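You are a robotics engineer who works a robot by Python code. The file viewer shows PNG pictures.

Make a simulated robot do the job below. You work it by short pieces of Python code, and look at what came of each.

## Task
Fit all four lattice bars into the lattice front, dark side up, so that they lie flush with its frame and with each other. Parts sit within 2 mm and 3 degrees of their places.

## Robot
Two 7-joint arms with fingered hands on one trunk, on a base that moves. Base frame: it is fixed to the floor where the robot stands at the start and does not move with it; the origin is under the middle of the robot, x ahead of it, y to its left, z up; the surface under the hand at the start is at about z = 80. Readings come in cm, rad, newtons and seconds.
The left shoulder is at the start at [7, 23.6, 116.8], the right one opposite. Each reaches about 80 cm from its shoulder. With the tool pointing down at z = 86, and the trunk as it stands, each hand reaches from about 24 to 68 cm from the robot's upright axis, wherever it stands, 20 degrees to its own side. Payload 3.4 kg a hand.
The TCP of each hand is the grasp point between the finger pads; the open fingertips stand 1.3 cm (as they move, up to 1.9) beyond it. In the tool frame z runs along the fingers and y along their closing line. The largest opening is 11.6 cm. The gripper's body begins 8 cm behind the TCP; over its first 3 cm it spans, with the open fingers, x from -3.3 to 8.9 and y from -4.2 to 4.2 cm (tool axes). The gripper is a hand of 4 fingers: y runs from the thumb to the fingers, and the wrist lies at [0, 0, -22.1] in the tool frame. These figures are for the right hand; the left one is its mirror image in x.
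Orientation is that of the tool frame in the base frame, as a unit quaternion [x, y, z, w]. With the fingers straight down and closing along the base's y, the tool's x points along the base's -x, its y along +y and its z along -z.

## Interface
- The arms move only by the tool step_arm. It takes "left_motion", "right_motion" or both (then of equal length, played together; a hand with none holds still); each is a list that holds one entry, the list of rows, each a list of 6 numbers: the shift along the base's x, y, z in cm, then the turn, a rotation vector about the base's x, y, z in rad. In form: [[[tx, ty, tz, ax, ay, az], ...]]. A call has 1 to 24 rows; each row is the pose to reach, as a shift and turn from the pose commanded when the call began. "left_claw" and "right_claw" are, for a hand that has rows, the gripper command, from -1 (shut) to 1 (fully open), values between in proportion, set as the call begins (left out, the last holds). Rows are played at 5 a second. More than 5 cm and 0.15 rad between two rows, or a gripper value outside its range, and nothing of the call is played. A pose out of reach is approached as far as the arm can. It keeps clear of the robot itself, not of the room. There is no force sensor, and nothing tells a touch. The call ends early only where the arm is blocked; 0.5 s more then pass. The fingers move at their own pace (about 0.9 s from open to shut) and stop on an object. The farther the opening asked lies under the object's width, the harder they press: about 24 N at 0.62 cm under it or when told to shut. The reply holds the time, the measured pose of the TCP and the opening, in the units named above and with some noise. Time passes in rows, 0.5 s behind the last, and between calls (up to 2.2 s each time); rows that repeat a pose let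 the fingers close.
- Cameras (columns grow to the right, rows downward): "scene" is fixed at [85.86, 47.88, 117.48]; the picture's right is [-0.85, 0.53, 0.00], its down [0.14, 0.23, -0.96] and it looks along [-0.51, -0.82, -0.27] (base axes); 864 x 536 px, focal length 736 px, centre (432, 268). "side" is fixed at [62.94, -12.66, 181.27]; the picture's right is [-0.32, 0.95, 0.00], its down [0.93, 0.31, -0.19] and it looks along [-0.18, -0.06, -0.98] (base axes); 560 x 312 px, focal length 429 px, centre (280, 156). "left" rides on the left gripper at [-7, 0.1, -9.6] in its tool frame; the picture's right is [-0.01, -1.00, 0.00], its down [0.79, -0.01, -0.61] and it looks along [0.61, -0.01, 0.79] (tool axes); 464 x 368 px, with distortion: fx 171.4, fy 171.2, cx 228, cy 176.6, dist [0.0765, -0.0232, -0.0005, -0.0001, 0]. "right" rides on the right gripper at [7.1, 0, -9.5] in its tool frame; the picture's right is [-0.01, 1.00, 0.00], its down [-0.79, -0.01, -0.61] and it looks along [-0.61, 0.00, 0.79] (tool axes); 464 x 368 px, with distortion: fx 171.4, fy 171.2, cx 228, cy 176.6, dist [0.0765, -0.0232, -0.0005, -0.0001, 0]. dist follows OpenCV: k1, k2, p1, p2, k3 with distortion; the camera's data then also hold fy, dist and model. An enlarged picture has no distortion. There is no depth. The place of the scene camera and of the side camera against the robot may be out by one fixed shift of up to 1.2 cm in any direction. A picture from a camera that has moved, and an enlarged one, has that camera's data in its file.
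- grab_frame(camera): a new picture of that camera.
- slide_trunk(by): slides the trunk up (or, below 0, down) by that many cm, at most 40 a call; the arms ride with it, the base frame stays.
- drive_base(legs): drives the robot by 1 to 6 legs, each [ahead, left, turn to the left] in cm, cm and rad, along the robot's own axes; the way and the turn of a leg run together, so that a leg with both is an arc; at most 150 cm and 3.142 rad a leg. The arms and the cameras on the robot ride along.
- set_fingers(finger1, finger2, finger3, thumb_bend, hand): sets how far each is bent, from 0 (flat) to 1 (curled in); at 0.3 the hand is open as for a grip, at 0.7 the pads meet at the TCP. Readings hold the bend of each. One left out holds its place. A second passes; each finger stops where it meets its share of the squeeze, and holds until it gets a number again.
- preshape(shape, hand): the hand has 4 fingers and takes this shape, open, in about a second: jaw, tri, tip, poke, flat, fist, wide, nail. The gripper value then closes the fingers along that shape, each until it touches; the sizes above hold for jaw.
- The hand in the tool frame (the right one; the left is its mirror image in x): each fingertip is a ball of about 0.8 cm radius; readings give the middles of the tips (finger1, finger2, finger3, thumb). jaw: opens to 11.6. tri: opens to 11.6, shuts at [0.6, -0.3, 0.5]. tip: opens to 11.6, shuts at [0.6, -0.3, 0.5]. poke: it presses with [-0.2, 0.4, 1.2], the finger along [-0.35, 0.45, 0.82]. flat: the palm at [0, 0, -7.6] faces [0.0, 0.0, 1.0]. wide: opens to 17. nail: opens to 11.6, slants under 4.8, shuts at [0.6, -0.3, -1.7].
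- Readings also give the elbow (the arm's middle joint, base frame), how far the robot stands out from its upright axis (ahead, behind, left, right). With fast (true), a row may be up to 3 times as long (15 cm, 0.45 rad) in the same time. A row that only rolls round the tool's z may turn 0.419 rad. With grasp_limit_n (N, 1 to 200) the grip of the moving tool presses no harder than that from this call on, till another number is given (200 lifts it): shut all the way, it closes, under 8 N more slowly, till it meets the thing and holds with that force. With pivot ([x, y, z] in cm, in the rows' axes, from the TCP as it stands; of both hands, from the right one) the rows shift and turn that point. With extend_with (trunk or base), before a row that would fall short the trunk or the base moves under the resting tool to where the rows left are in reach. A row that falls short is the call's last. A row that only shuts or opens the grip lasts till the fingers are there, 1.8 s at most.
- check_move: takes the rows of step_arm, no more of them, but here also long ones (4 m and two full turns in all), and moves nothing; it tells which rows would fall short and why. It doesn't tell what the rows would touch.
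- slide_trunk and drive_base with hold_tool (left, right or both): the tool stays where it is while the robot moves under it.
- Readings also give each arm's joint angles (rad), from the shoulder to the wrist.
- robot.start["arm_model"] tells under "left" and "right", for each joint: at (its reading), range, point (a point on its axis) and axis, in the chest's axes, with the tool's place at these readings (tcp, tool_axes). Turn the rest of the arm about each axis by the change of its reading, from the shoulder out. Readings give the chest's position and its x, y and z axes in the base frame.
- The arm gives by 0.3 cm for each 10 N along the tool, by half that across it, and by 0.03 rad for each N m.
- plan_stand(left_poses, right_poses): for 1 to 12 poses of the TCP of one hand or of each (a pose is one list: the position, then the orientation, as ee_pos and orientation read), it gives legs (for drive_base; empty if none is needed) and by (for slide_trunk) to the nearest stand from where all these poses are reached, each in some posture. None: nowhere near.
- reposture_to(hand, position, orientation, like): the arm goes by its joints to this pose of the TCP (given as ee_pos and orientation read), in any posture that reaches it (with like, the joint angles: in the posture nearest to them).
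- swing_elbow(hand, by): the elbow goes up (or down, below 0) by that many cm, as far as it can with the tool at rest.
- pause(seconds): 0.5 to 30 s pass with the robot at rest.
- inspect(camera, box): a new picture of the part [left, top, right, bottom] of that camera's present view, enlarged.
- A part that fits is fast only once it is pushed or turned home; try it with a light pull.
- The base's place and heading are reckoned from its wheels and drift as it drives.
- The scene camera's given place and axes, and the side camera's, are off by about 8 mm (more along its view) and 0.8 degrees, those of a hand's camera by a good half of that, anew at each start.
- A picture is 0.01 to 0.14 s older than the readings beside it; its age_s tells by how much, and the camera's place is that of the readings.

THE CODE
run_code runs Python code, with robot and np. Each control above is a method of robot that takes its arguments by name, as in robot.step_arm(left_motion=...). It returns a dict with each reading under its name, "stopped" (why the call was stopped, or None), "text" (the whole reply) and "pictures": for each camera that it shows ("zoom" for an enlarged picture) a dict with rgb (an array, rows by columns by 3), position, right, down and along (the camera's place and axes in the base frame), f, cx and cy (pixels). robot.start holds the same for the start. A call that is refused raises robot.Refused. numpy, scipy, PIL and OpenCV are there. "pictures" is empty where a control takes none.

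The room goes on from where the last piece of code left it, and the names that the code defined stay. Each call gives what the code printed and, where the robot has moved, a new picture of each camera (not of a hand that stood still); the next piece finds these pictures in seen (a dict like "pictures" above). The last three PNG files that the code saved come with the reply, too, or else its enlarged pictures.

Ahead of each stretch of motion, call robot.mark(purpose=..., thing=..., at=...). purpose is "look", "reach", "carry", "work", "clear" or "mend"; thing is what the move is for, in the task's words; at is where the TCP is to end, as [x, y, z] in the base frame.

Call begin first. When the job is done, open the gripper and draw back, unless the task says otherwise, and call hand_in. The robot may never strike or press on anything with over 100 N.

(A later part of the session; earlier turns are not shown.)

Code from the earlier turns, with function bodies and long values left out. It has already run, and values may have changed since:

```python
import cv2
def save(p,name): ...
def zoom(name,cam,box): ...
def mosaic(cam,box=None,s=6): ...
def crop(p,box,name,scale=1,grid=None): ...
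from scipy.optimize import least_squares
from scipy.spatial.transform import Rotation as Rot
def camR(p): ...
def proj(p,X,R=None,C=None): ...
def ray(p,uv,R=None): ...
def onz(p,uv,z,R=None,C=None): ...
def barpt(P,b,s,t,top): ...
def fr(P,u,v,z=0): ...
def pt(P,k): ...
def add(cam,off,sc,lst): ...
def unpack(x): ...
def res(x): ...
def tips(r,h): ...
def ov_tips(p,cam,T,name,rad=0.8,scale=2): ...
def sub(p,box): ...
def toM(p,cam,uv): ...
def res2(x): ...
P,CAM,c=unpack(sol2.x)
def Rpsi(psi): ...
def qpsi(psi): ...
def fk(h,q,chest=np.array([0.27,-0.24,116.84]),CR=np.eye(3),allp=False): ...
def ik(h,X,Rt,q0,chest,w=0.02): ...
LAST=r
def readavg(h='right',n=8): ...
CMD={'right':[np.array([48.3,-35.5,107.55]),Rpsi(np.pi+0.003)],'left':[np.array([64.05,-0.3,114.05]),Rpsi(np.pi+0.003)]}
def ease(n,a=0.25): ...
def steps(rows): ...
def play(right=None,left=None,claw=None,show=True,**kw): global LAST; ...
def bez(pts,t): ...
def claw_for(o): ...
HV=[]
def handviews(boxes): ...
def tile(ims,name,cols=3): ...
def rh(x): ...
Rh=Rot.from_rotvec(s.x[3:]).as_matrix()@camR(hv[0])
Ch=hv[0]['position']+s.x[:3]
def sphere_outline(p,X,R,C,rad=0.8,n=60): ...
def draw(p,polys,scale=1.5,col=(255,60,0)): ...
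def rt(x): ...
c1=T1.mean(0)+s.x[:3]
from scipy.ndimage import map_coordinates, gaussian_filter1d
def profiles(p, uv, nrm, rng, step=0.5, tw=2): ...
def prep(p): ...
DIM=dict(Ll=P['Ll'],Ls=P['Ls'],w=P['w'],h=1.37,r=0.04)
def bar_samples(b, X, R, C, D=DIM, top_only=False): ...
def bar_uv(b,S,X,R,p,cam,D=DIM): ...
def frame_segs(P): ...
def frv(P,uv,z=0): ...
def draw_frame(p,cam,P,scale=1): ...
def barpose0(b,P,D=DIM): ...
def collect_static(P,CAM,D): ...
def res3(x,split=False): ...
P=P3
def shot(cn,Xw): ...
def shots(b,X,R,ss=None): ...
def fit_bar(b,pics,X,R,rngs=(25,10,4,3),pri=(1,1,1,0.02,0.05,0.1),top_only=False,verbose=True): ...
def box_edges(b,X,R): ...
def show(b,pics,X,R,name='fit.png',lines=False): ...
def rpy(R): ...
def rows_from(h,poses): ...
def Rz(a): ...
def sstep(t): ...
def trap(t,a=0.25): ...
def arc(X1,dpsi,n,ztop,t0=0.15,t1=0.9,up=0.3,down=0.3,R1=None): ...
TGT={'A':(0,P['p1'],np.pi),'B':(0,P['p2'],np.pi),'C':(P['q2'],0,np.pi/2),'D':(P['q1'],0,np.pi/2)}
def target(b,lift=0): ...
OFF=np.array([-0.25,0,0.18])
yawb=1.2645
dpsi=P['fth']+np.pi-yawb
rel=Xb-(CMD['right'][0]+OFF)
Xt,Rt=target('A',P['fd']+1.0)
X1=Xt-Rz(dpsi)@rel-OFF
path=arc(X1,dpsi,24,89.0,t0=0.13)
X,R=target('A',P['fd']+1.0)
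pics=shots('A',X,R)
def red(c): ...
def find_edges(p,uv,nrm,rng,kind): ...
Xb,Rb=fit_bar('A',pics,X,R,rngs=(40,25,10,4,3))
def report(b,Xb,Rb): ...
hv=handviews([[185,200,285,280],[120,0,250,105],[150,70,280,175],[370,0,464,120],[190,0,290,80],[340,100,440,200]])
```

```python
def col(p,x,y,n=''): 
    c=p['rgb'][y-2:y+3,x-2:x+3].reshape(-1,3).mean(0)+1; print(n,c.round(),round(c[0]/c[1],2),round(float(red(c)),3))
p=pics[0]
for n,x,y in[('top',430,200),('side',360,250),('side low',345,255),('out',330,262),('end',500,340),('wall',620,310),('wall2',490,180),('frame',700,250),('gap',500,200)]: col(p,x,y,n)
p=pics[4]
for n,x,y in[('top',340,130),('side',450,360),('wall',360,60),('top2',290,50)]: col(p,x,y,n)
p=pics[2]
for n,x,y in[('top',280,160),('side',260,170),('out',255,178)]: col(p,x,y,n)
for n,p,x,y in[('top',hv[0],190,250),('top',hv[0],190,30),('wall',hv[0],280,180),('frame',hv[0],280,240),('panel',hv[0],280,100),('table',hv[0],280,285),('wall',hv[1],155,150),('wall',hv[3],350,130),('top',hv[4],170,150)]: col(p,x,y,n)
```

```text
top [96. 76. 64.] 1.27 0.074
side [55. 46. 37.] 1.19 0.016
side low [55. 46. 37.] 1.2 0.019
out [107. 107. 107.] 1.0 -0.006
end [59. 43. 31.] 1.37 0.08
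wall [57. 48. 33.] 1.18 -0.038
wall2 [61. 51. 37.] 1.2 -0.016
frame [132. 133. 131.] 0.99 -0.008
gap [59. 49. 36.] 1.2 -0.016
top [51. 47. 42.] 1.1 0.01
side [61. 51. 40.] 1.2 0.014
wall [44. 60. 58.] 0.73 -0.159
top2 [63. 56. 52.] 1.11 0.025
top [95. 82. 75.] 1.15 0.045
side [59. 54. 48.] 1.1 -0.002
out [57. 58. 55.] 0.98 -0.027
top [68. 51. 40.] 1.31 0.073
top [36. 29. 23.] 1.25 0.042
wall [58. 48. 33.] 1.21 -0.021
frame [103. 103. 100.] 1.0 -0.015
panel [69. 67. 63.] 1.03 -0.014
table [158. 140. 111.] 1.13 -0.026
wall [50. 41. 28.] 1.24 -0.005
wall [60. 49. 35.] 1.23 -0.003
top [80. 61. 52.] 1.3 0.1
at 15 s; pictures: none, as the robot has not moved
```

```python
def find_edges(p,uv,nrm,rng,kind):
    prep(p); pad=6
    ts,pr=profiles(p,uv,nrm,rng+pad)
    H,W=p['rgb'].shape[:2]
    g=gaussian_filter1d(pr,1.6,axis=1,order=1); gm=np.linalg.norm(g,axis=2)
    out=np.full(len(uv),np.nan)
    for i in range(len(uv)):
        if not(rng+pad<uv[i,0]<W-rng-pad and rng+pad<uv[i,1]<H-rng-pad): continue
        if pr[i].sum(1).min()<3: continue
        best=0
        for j in range(2*pad,len(ts)-2*pad):
            if gm[i,j]>=gm[i,j-1] and gm[i,j]>gm[i,j+1] and gm[i,j]>1.5:
                a=pr[i,j-11:j-5].mean(0)+1; b=pr[i,j+6:j+12].mean(0)+1
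                ra,rb=a[0]/a[1],b[0]/b[1]
                if kind=='bar': ok=ra>1.08 and red(a)>0.003 and rb>0.93 and red(b)<0.005 and (red(b)<red(a)-0.035 or rb<ra-0.09) and b[1]>1.1*a[1]
                else: ok=0.9<ra<1.1 and a[1]>55 and rb>1.12 and red(b)<0.03 and b[1]<a[1]*0.92
                sc=gm[i,j]/(1+(ts[j]/rng)**2)
                if ok and sc>best:
                    best=sc; d=0.5*(gm[i,j-1]-gm[i,j+1])/(gm[i,j-1]-2*gm[i,j]+gm[i,j+1]); out[i]=ts[j]+0.5*d
    return out
FS=frame_segs(P)
def frame_samples(C):
    Y=[];T=[];I=[]
    f=lambda q:frv(P,np.atleast_2d(q))
    for k,s in enumerate(FS):
        if k in(0,1,20,21): continue
        L=np.linalg.norm(s[1]-s[0]); t=np.arange(0.15,L-0.14,0.1 if L<2 else 0.25)/L
        q=s[0]+np.outer(t,s[1]-s[0]); y=f(q); inn=(f(q+s[2])-y)[0]
        vis=((C-y)@inn)<-0.3
        Y.append(y[vis]); T.append(np.tile((f(s[1])-f(s[0]))[0]/L,(vis.sum(),1))); I.append(np.tile(inn,(vis.sum(),1)))
    return np.concatenate(Y),np.concatenate(T),np.concatenate(I)
def resect(hv,R0,C0,rngs=(40,20,8,4,3),pri=(0.5,0.5,0.5,0.02,0.02,0.02),extra=()):
    x=np.zeros(6); pose=lambda x:(Rot.from_rotvec(x[3:]).as_matrix()@R0,C0+x[:3])
    for rng in rngs:
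        cam=pose(x); Y,T,I=frame_samples(cam[1]); fw=((Y-cam[1])@cam[0][:,2])>1; Y,T,I=Y[fw],T[fw],I[fw]; E=[]
        for p in hv:
            uv=proj(p,Y,*cam); t=proj(p,Y+0.01*T,*cam)-uv; t/=np.linalg.norm(t,axis=1)[:,None]; n=np.c_[-t[:,1],t[:,0]]
            n*=-np.sign(((proj(p,Y+0.01*I,*cam)-uv)*n).sum(1))[:,None]
            e=find_edges(p,uv,n,rng,'frame'); ok=~np.isnan(e)
            if ok.any(): E.append((p,Y[ok],(uv+n*e[:,None])[ok],n[ok]))
        f=lambda x:np.r_[np.concatenate([((proj(p,y,*pose(x))-uv)*n).sum(1) for p,y,uv,n in E])/max(0.5,rng/8),x/np.array(pri)]
        s=least_squares(f,x,loss='cauchy' if rng<20 else 'soft_l1'); x=s.x
    print('resect n',[len(e[1]) for e in E],'med %.2f'%(np.median(np.abs(s.fun[:-6]))*.5),'sd',np.sqrt(np.diag(np.linalg.inv(s.jac.T@s.jac))).round(4),'moved',x.round(3))
    for p in hv: p['cn']='hand'; p['cam']=pose(x)
    resect.E=E
    return pose(x)
# first guess: the earlier correction of the hand camera, carried along with the tool
r0,h0=HV[1]; Rt0=Rot.from_quat(r0['right_orientation']).as_matrix()
HE=(Rt0.T@Rh,Rt0.T@(Ch-np.array(r0['right_ee_pos'])-OFF))
def handcam_guess(r):
    Rt=Rot.from_quat(r['right_orientation']).as_matrix(); return Rt@HE[0],np.array(r['right_ee_pos'])+OFF+Rt@HE[1]
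hc=resect(hv,*handcam_guess(LAST))
tile([draw(p,draw_frame(p,hc,P),1) for p in hv],'hv.png')
Xb1,Rb1=fit_bar('A',pics,Xb,Rb,rngs=(8,4,3)); report('A',Xb1,Rb1)
Xb,Rb=fit_bar('A',pics+[hv[0],hv[2],hv[4]],Xb,Rb,rngs=(10,4,3)); report('A',Xb,Rb)
show('A',[pics[i] for i in(0,1,2,4)]+[hv[0],hv[4]],Xb,Rb)
```

```text
resect n [64, 23, 31, 34, 35] med 0.10 sd [0.0113 0.006  0.0073 0.0004 0.0006 0.0002] moved [ 0.122 -0.032 -0.03  -0.002  0.001  0.002]
n [63, 1, 52, 30] med res px 0.08 sd [0.0036 0.0046 0.0083 0.0051 0.0006 0.0004] moved [-0.003  0.017  0.01   0.003 -0.     0.002]
centre off (s,t,z) cm [-0.01   0.003  2.689] roll,pitch,yaw [-0.0186 -0.0028  0.0002]
  end -1 [-0.009  0.     2.65 ]
  end 1 [-0.01   0.006  2.729]
n [64, 50, 31, 50, 13, 4] med res px 0.11 sd [0.0036 0.0028 0.0062 0.0065 0.0004 0.0002] moved [-0.003 -0.006 -0.023  0.011  0.002  0.   ]
centre off (s,t,z) cm [-0.009 -0.02   2.657] roll,pitch,yaw [-0.011  -0.0005 -0.0014]
  end -1 [-9.000e-03 -1.000e-03  2.651e+00]
  end 1 [-0.009 -0.039  2.664]
at 15 s; pictures: hv.png
```

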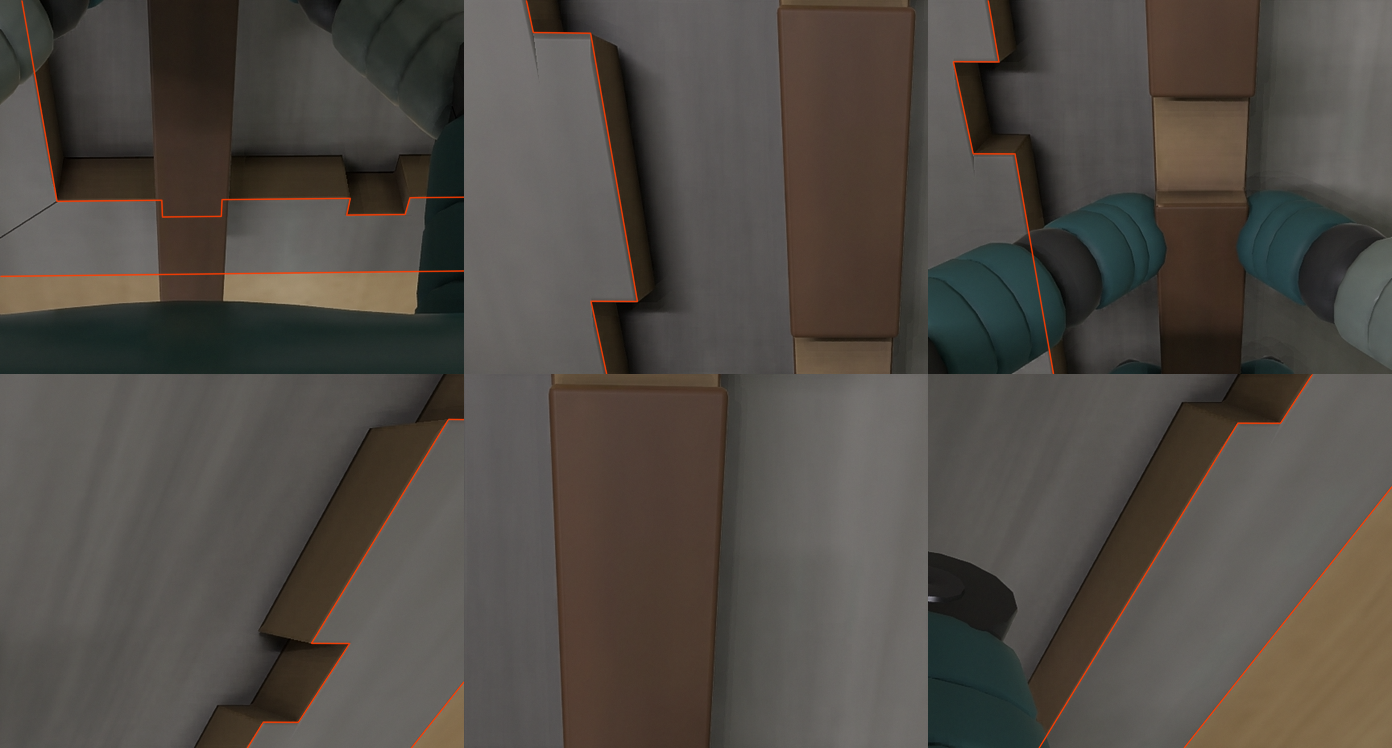

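```python
def goto_bar(b,Xb,Rb,lift,n=4,gain_rot=1.0,**kw):
    Xt,Rt=target(b,lift); X0,R0=CMD['right']
    dv=Rot.from_matrix(Rt@Rb.T).as_rotvec()*gain_rot
    rel=X0+OFF-Xb; out=[]
    for t in np.arange(1,n+1)/n:
        a=sstep(min(1,t*1.6)); z=float(trap(t,0.3)); dR=Rot.from_rotvec(dv*a).as_matrix()
        c=Xb+(Xt-Xb)*[a,a,z]
        out.append((c+dR@rel-OFF,dR@R0))
    print('shift',(out[-1][0]-X0).round(3),'turn',dv.round(4))
    return play(right=out,**kw)
HB=[[185,200,285,280],[120,0,250,105],[150,70,280,175],[370,0,464,120],[190,0,290,80],[340,100,440,200]]
def measure(b,X,R,ss=None,HB=HB,barviews=(0,2,4),rngs=(14,6,4,3),disp=None):
    global pics,hv
    pics=shots(b,X,R,ss); hv=handviews(HB); HV.append((LAST,hv))
    hc=resect(hv,*handcam_guess(LAST))
    Xb,Rb=fit_bar(b,pics+[hv[i] for i in barviews],X,R,rngs=rngs,pri=(1,1,1,0.02,0.05,0.1)); report(b,Xb,Rb)
    al=pics+[hv[i] for i in barviews]
    show(b,al if disp is None else [al[i] for i in disp],Xb,Rb)
    return Xb,Rb
Rt_=Rot.from_quat(LAST['right_orientation']).as_matrix()
HE=(Rt_.T@hc[0],Rt_.T@(hc[1]-np.array(LAST['right_ee_pos'])-OFF))
r=goto_bar('A',Xb,Rb,P['fd']+0.15,gain_rot=0.8)
Xb,Rb=measure('A',*target('A',P['fd']+0.15),ss=[-12,-3,12],disp=[0,2,3,6])
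```

```text
shift [ 0.012 -0.013 -1.112] turn [-0.002  -0.0086  0.0011]
t 16.0 stopped None pos [46.79 -2.29 84.62] err [-0.    0.01  0.19] [ 0.0009  0.0002 -0.0042] w 1.32
 tips [[1.94, 1.44, 0.4], [-1.84, 1.36, 0.38], [-1.93, -1.2, 0.43], [1.93, -1.09, 0.41]] q [1.107, 0.452, -1.543, 2.155, -2.028, 1.655, -1.215] elbow [47.24, -32.7, 105.12] chest [17.23, 0.31, 116.97]
  []
resect n [65, 20, 25, 29, 35] med 0.08 sd [0.0101 0.0052 0.0071 0.0004 0.0006 0.0002] moved [-0.091  0.079 -0.124 -0.    -0.     0.002]
n [76, 43, 18, 34, 13, 34, 4] med res px 0.20 sd [0.0049 0.0033 0.0052 0.0063 0.0004 0.0002] moved [ 0.072 -0.027 -0.073 -0.037 -0.002 -0.   ]
centre off (s,t,z) cm [ 0.072 -0.027  1.475] roll,pitch,yaw [-0.0371 -0.0019 -0.0001]
  end -1 [ 0.072 -0.026  1.448]
  end 1 [ 0.072 -0.028  1.501]
at 16 s; pictures: scene, right, side, fit.png
```

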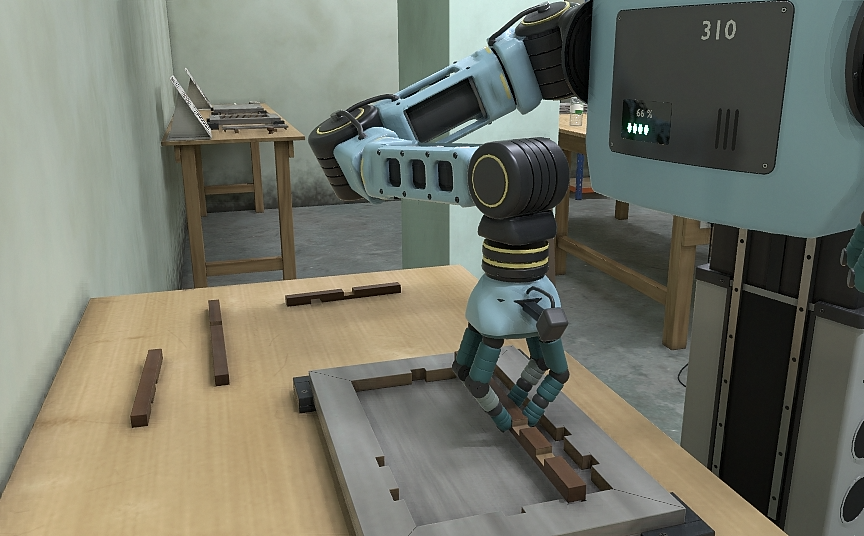

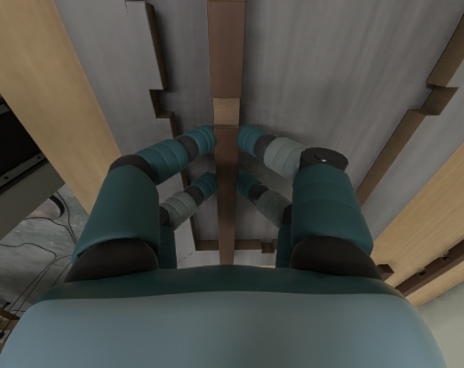

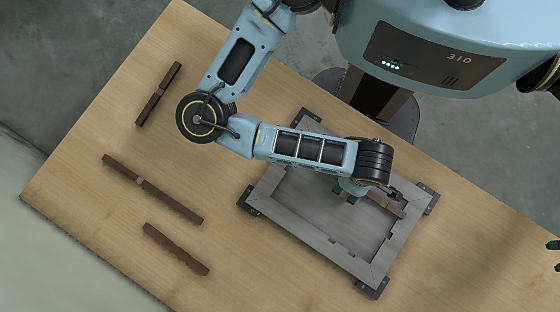

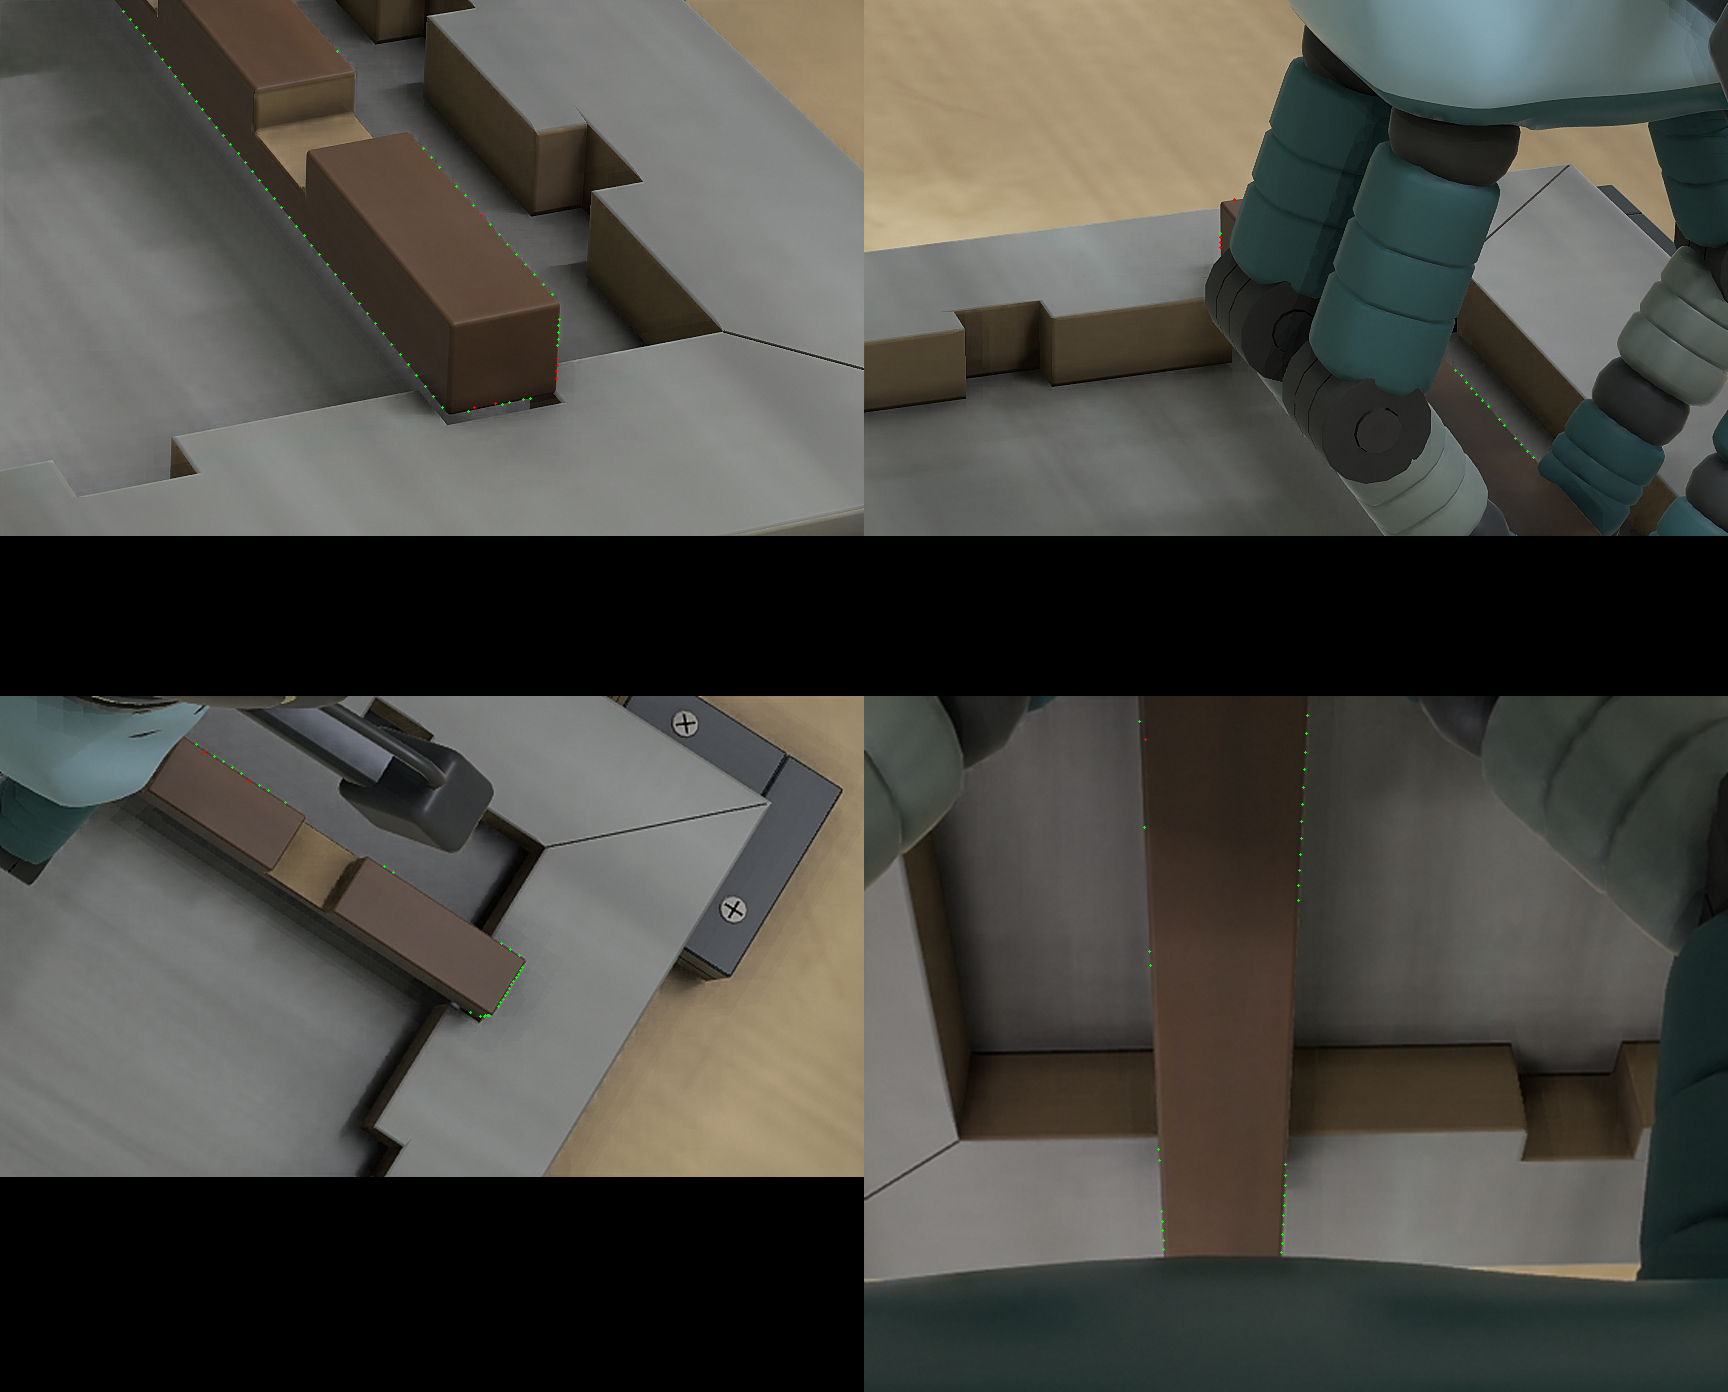

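```python
Xb,Rb=measure('A',Xb,target('A')[1],ss=[-12,-3,12],disp=[0],rngs=(6,4,3))
def refit_dims(b,X0,R0,free=('w','h','r')):
    E=fit_bar.E
    def f(x):
        D=dict(DIM); D.update({k:DIM[k]+x[6+i] for i,k in enumerate(free)})
        X,R=X0+R0@x[:3],R0@Rot.from_rotvec(x[3:6]).as_matrix()
        return np.r_[np.concatenate([((bar_uv(b,S_,X,R,p,cam,D)[0]-uv)*n).sum(1) for p,cam,S_,uv,n in E])/0.5,x[6:]/0.03,x[:6]]
    s=least_squares(f,np.zeros(6+len(free)),loss='soft_l1'); x=s.x
    print('dims',{k:round(DIM[k]+x[6+i],3) for i,k in enumerate(free)},'med',np.median(np.abs(s.fun))*.5,np.sqrt(np.diag(np.linalg.inv(s.jac.T@s.jac))).round(4))
    X,R=X0+R0@x[:3],R0@Rot.from_rotvec(x[3:6]).as_matrix(); report(b,X,R); return X,R
Xc,Rc=refit_dims('A',Xb,Rb)
q=sub(pics[0],[390,250,620,460]); q2=sub(pics[3],[250,230,390,312])
tile([draw(q,[proj(q,e,*CAM['scene']) for e in box_edges('A',Xc,Rc)]+draw_frame(q,CAM['scene'],P),4),draw(q,[],4)],'o1.png',2)
```

```text
resect n [66, 20, 25, 29, 33] med 0.08 sd [0.0102 0.0052 0.0072 0.0004 0.0006 0.0002] moved [-0.091  0.079 -0.124 -0.    -0.     0.002]
n [68, 45, 22, 32, 12, 30, 5, 1] med res px 0.28 sd [0.006  0.0037 0.006  0.0067 0.0005 0.0003] moved [ 0.003  0.005  0.007 -0.031 -0.002  0.   ]
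centre off (s,t,z) cm [ 0.075 -0.022  1.482] roll,pitch,yaw [-0.0307 -0.0023  0.0003]
  end -1 [ 0.075 -0.027  1.449]
  end 1 [ 0.075 -0.017  1.514]
dims {'w': np.float64(1.572), 'h': np.float64(1.377), 'r': np.float64(0.049)} med 0.11576474288651414 [0.0048 0.0022 0.0035 0.005  0.0003 0.0002 0.0053 0.0112 0.0114]
centre off (s,t,z) cm [ 0.063 -0.009  1.5  ] roll,pitch,yaw [-0.002  -0.0037  0.001 ]
  end -1 [ 0.064 -0.023  1.449]
  end 1 [0.063 0.005 1.552]
at 16 s; pictures: fit.png, o1.png
```

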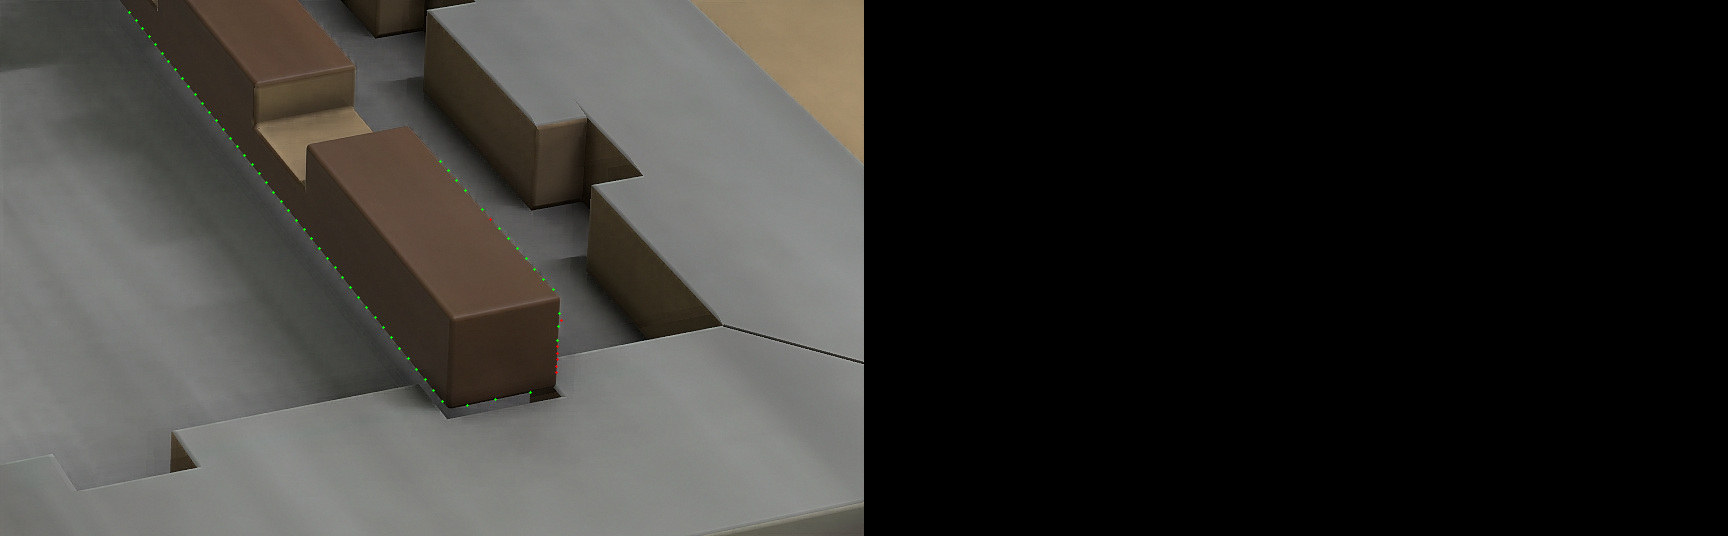

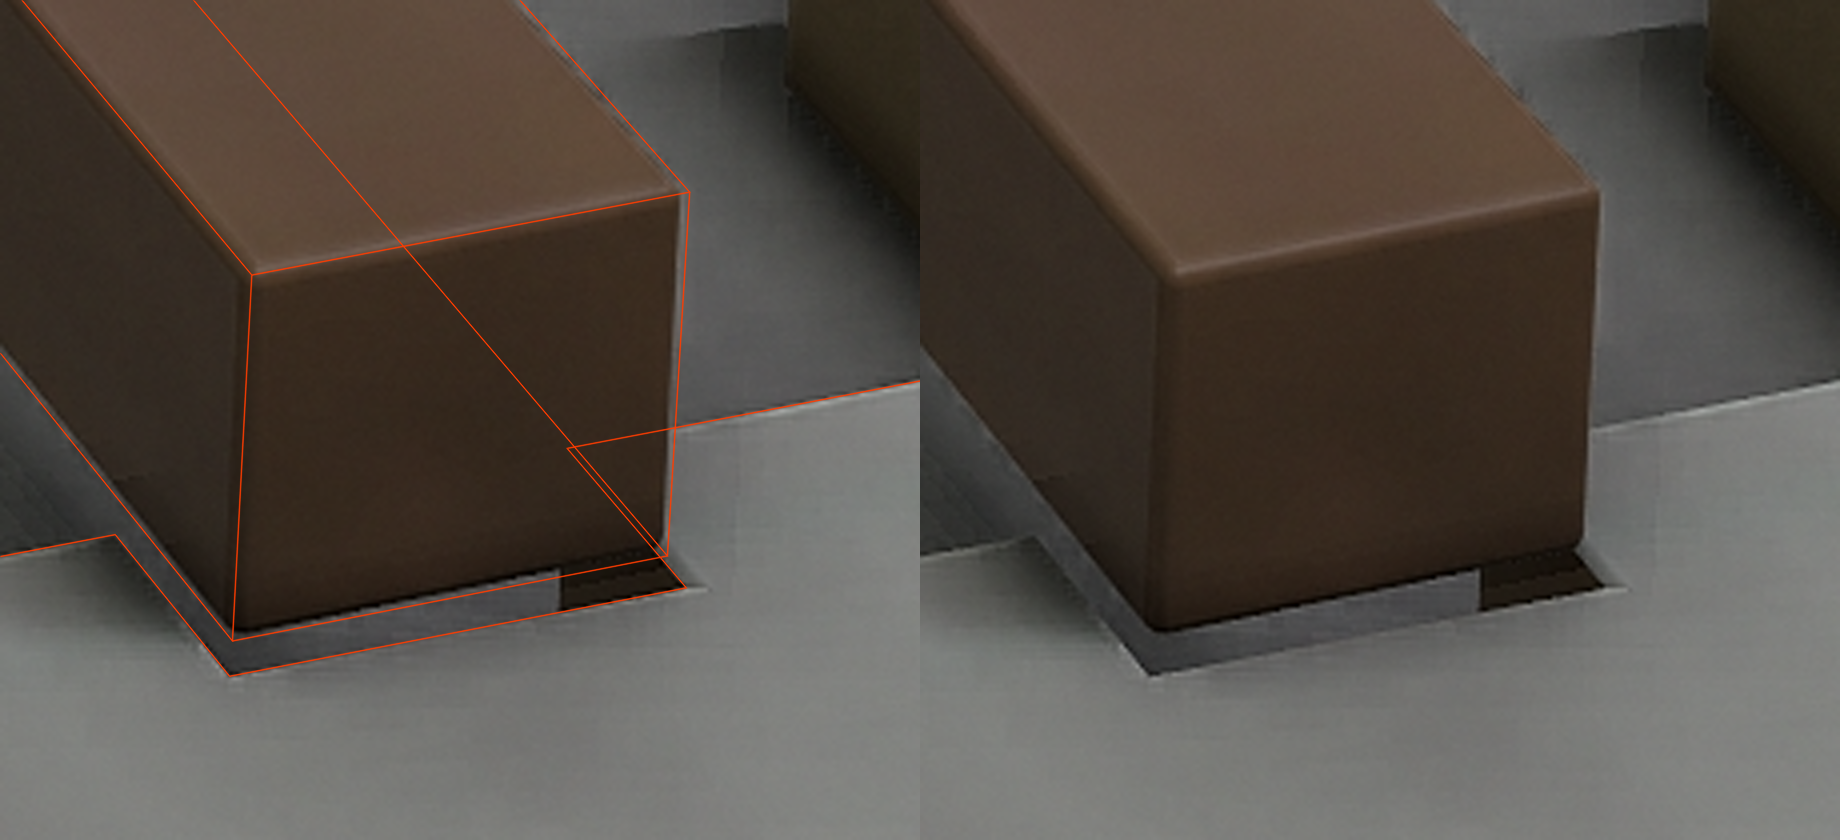

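```python
DIM.update(w=1.572,h=1.377,r=0.05)
def measure(b,X,R,ss=None,HB=HB,barviews=(0,2,4),rngs=(14,6,4,3),disp=None):
    global pics,hv
    pics=shots(b,X,R,ss); hv=handviews(HB); HV.append((LAST,hv))
    hc=resect(hv,*handcam_guess(LAST))
    al=pics+[hv[i] for i in barviews]
    Xb,Rb=fit_bar(b,al,X,R,rngs=rngs,pri=(1,1,1,0.008,0.05,0.1)); report(b,Xb,Rb)
    show(b,al if disp is None else [al[i] for i in disp],Xb,Rb)
    return Xb,Rb
def insert(b,Xb,Rb,lift,n=5,gain_rot=1.0,lat=2,**kw):
    Xt,Rt=target(b,lift); X0,R0=CMD['right']
    dv=Rot.from_matrix(Rt@Rb.T).as_rotvec()*gain_rot
    rel=X0+OFF-Xb; out=[]
    for k in range(1,n+1):
        a=min(1,k/max(1,lat-1)); z=float(sstep((k-lat+1)/(n-lat+1))); dR=Rot.from_rotvec(dv*a).as_matrix()
        c=Xb+(Xt-Xb)*[a,a,z]
        out.append((c+dR@rel-OFF,dR@R0))
    print('shift',(out[-1][0]-X0).round(3),'turn',dv.round(4))
    return play(right=out,**kw)
r=insert('A',Xc,Rc,0.8,n=5,gain_rot=0.6)
Xb,Rb=measure('A',*target('A',0.8),ss=[-12,-3,12],disp=[0,2,3,6])
```

```text
shift [ 0.024  0.058 -0.697] turn [ 0.0018 -0.0017 -0.0006]
t 17.4 stopped None pos [46.94 -2.21 83.71] err [ 0.13  0.03 -0.02] [-0.0009  0.0019 -0.0037] w 1.32
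 tips [[1.94, 1.44, 0.4], [-1.84, 1.36, 0.38], [-1.93, -1.2, 0.43], [1.93, -1.09, 0.41]] q [1.098, 0.449, -1.557, 2.14, -2.046, 1.639, -1.22] elbow [47.05, -32.75, 105.16] chest [17.21, 0.29, 116.97]
  []
resect n [66, 17, 14, 17, 28] med 0.07 sd [0.0098 0.0054 0.0075 0.0004 0.0005 0.0002] moved [-0.203  0.089  0.055  0.001 -0.     0.002]
n [35, 32, 22, 29, 13, 18, 2] med res px 0.12 sd [0.0044 0.0038 0.0047 0.0076 0.0004 0.0002] moved [-0.048 -0.005 -0.054  0.006  0.001  0.001]
centre off (s,t,z) cm [-0.048 -0.005  0.746] roll,pitch,yaw [0.0061 0.0014 0.0009]
  end -1 [-0.048 -0.017  0.765]
  end 1 [-0.048  0.007  0.727]
at 17 s; pictures: scene, right, side, fit.png
```

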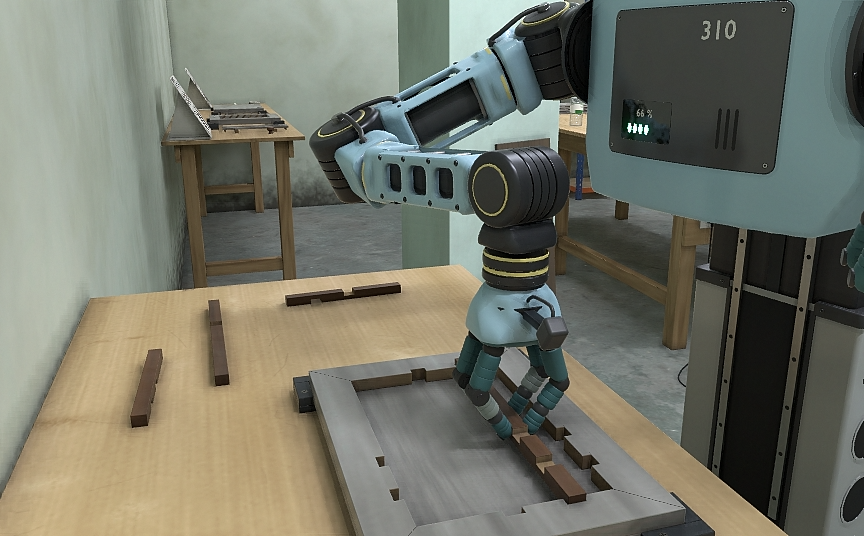

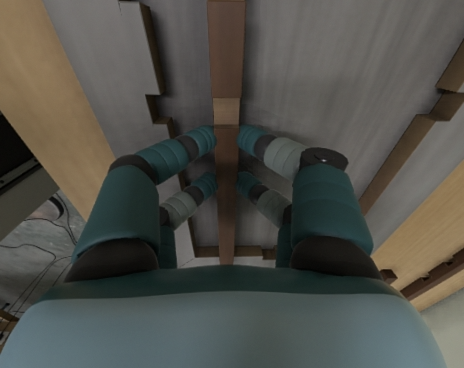

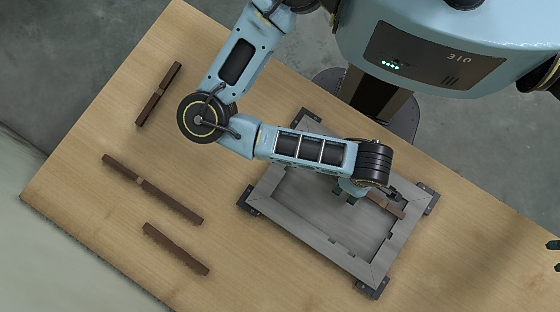

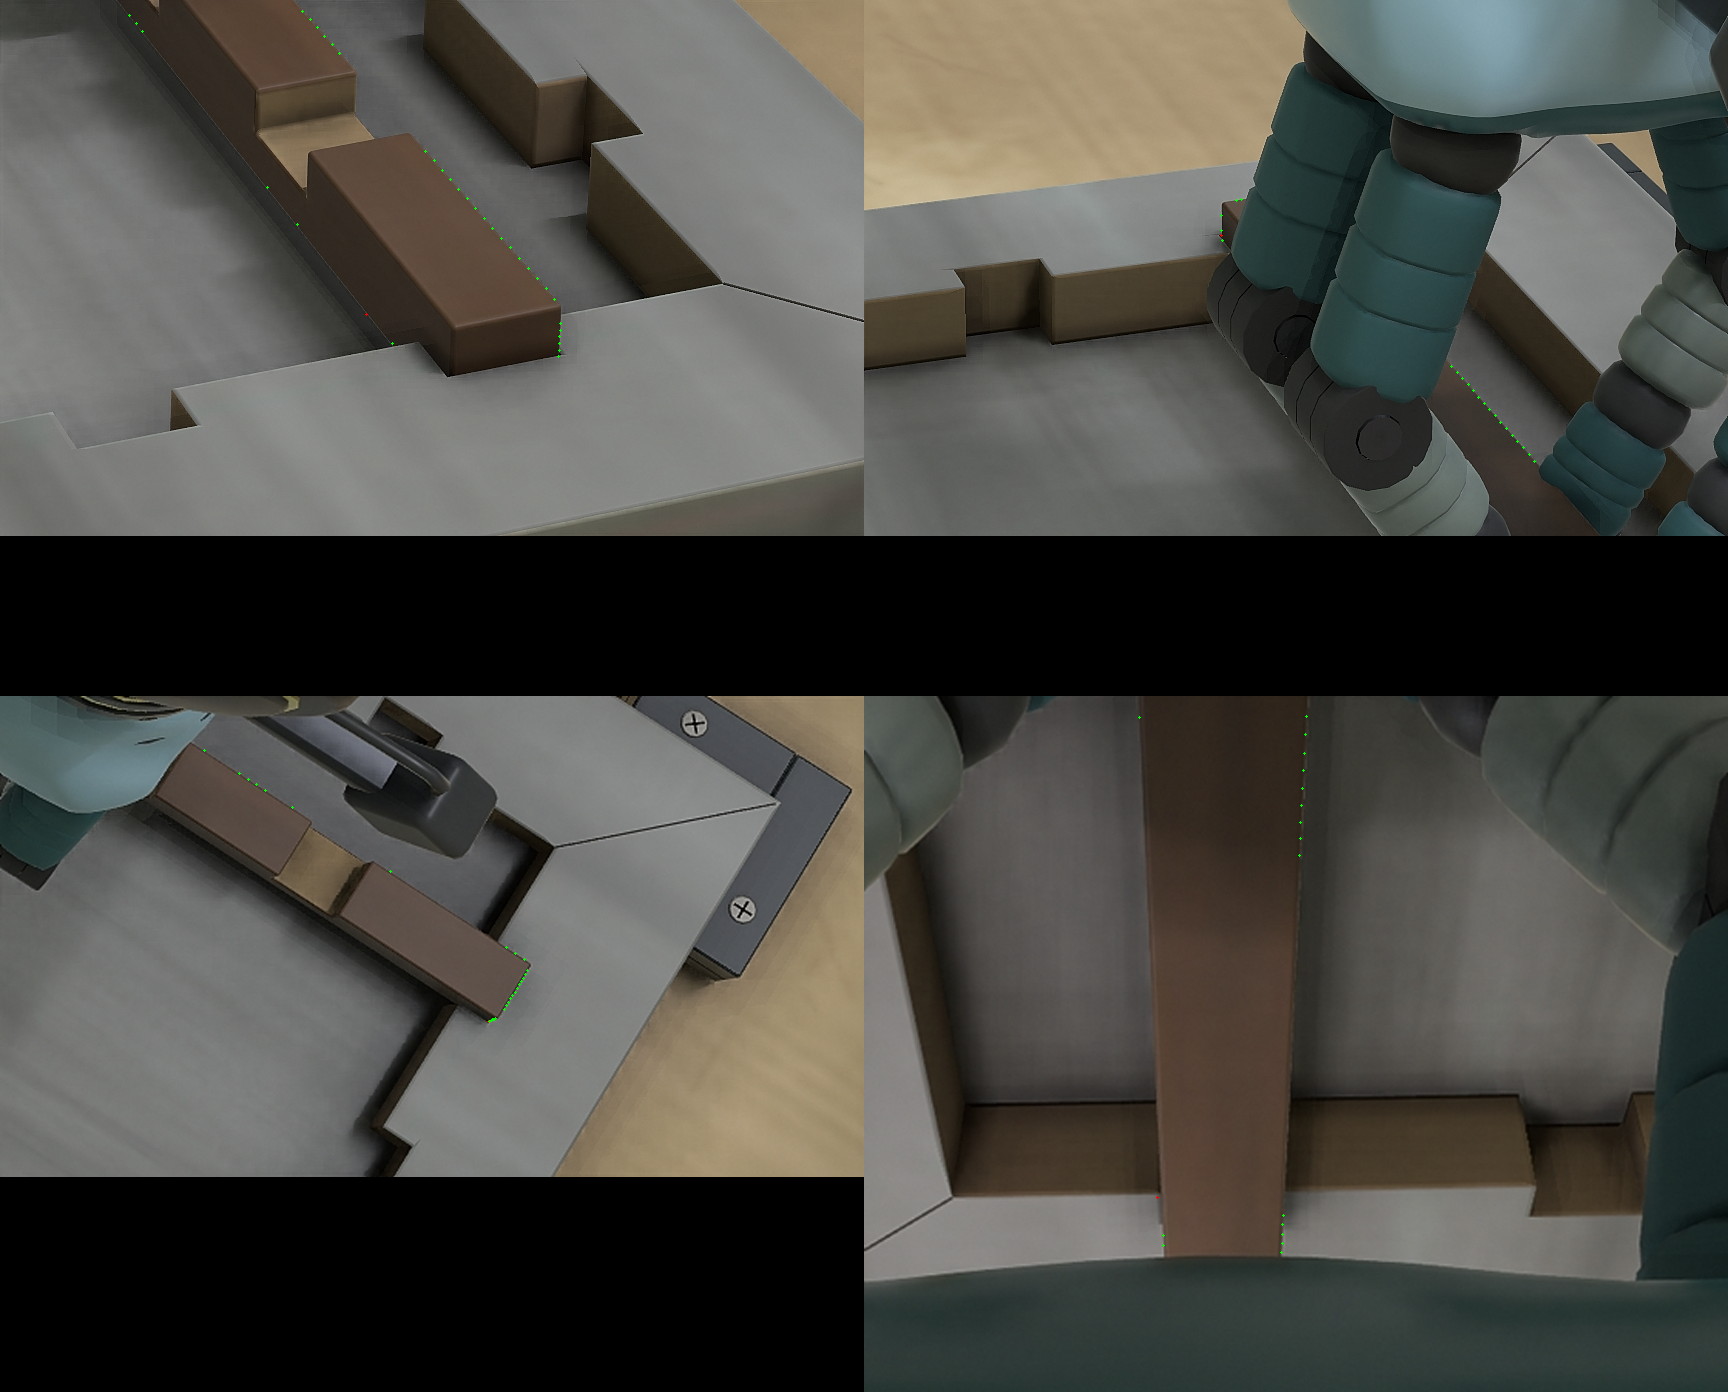

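```python
r=insert('A',Xb,Rb,-0.08,n=4,gain_rot=0.0,lat=1)
Xb,Rb=measure('A',*target('A',0.0),ss=[-12,-3,12],disp=[0,2,3,6])
```

```text
shift [-0.008 -0.047 -0.826] turn [ 0.  0. -0.]
t 18.4 stopped None pos [46.92 -2.14 83.05] err [0.11 0.15 0.15] [-0.0009  0.0019 -0.0037] w 1.32
 tips [[1.94, 1.44, 0.4], [-1.84, 1.36, 0.38], [-1.93, -1.2, 0.43], [1.93, -1.09, 0.41]] q [1.089, 0.45, -1.569, 2.131, -2.061, 1.625, -1.227] elbow [47.03, -32.81, 105.08] chest [17.22, 0.31, 116.97]
  []
resect n [61, 15, 10, 7, 22] med 0.06 sd [0.0105 0.0052 0.0084 0.0005 0.0006 0.0002] moved [-0.149 -0.023  0.012  0.001  0.001  0.002]
n [37, 35, 18, 31, 9, 9] med res px 0.11 sd [0.0059 0.0063 0.0084 0.008  0.0007 0.0005] moved [-0.064  0.019  0.033 -0.005 -0.003  0.001]
centre off (s,t,z) cm [-0.064  0.019  0.033] roll,pitch,yaw [-0.0049 -0.003   0.0013]
  end -1 [-0.064  0.001 -0.009]
  end 1 [-0.064  0.037  0.076]
at 18 s; pictures: scene, right, side, fit.png
```

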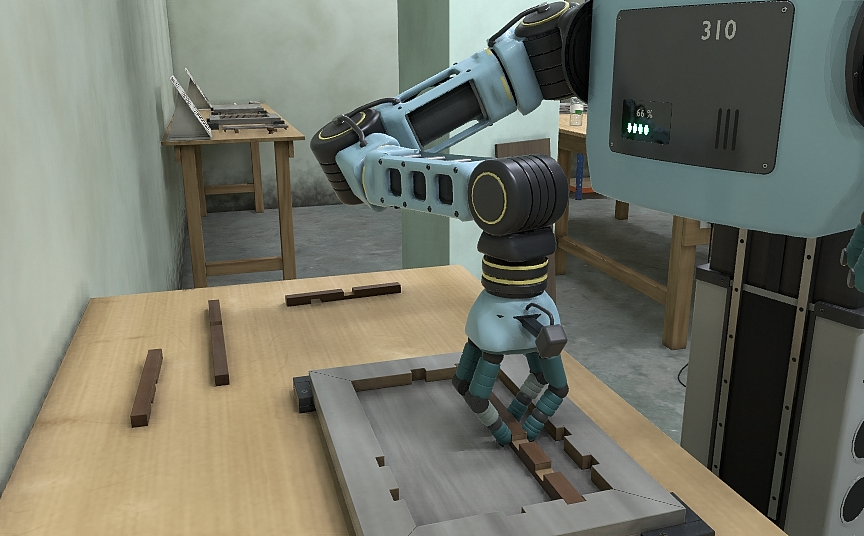

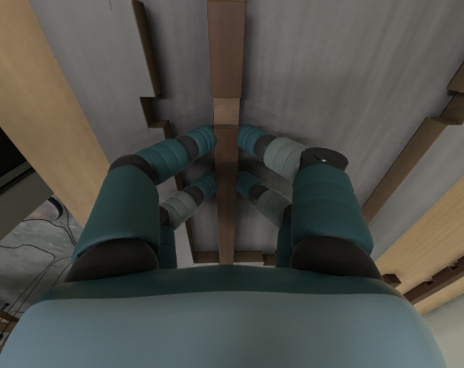

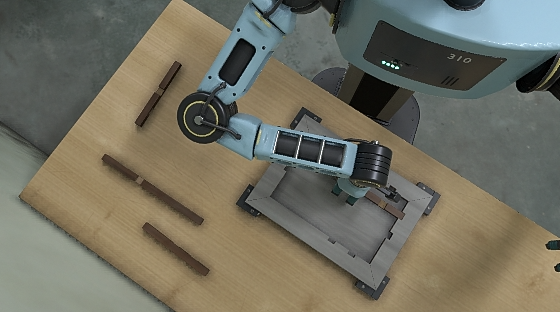

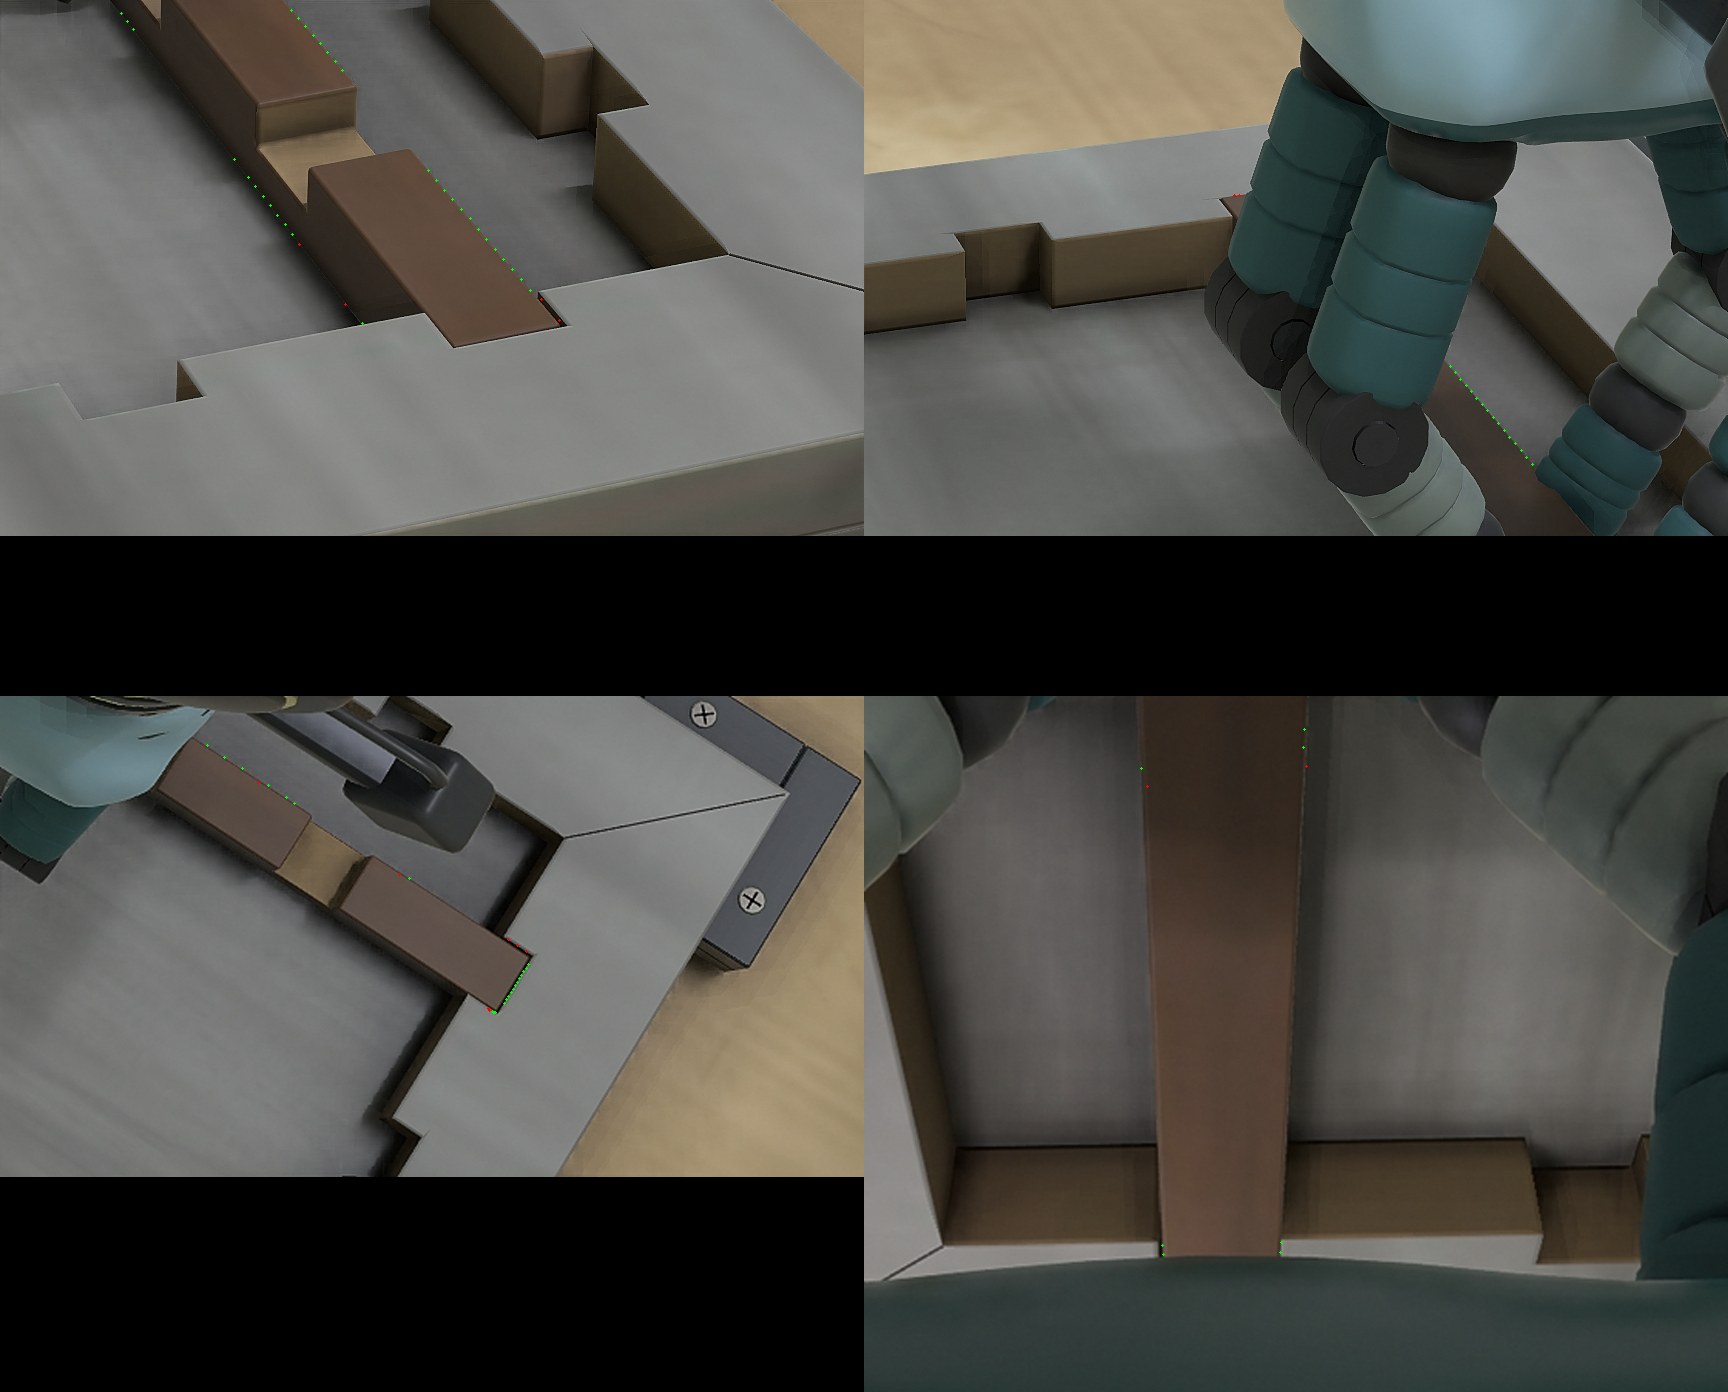

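```python
TIPC=Rh.T@(c1-Ch)   # middle of the four tips in the hand camera's axes
print('tool axes in camera',(Rh.T@Rt0).round(4))
RTC=Rh.T@Rt0
def release(thing,h=3.5,o=2.7):
    X0,R0=CMD['right']
    robot.mark(purpose="clear",thing=thing,at=[float(a) for a in X0+[0,0,h]])
    return play(right=[(X0,R0),(X0+[0,0,0.15],R0)]+[(X0+[0,0,h*t],R0) for t in(0.25,0.6,1.0)],claw=claw_for(o))
r=release("long lattice bar with two top notches")
def psi_of(R): return np.arctan2(R[1,0],R[0,0])
dC=np.array([np.cos(P['Cth']),np.sin(P['Cth']),0])
XC=np.array([P['Cx'],P['Cy'],0])+dC*P['C1']-OFF*[1,1,0]+[0,0,81.43+2.2]
# the grip turns a bar by -0.022 rad, so the hand comes turned by as much the other way
psC=P['Cth']-np.pi+0.02
dpsi=psC-psi_of(CMD['right'][1]); print(dpsi)
path=arc(XC,dpsi,24,91.0,t0=0.0,t1=0.92,up=0.25,down=0.35,R1=Rpsi(psC))
print(steps(rows_from('right',path)))
print(robot.check_move(right_motion=[rows_from('right',path)])['text'])
```

```text
tool axes in camera [[-0.0157  0.9998 -0.0153]
 [-0.7966 -0.0218 -0.6041]
 [-0.6043  0.0027  0.7967]]
t 20.8 stopped None pos [46.73 -2.   86.46] err [-0.08  0.29  0.06] [-0.0009  0.0019 -0.0037] w 2.71
 tips [[1.95, 2.21, 0.49], [-1.94, 2.26, 0.52], [-1.91, -2.22, 0.34], [1.87, -2.21, 0.58]] q [1.138, 0.443, -1.506, 2.178, -1.974, 1.689, -1.197] elbow [47.72, -32.51, 106.7] chest [17.22, 0.31, 116.97]
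  []
-4.644743252438693
(np.float64(3.04), np.float64(0.28))
right hand would fall short: row 7, 8, 9, 10, 11, 12, 13, 14, 15, 16, 17 (row 7: joint 4 at its end (1 is at the shoulder); short by 1.0 cm and 0.087 rad; another posture of the arm reaches the last pose; with extend_with the robot looks for a place from which the rows are in reach)
right fingertips at the last pose, as now bent (base frame): [[38.7, -49.6, 83.2], [42.4, -50.3, 83.2], [41.7, -54.6, 83.3], [37.9, -53.9, 83.2]]
at 21 s; pictures: scene, right, side
```

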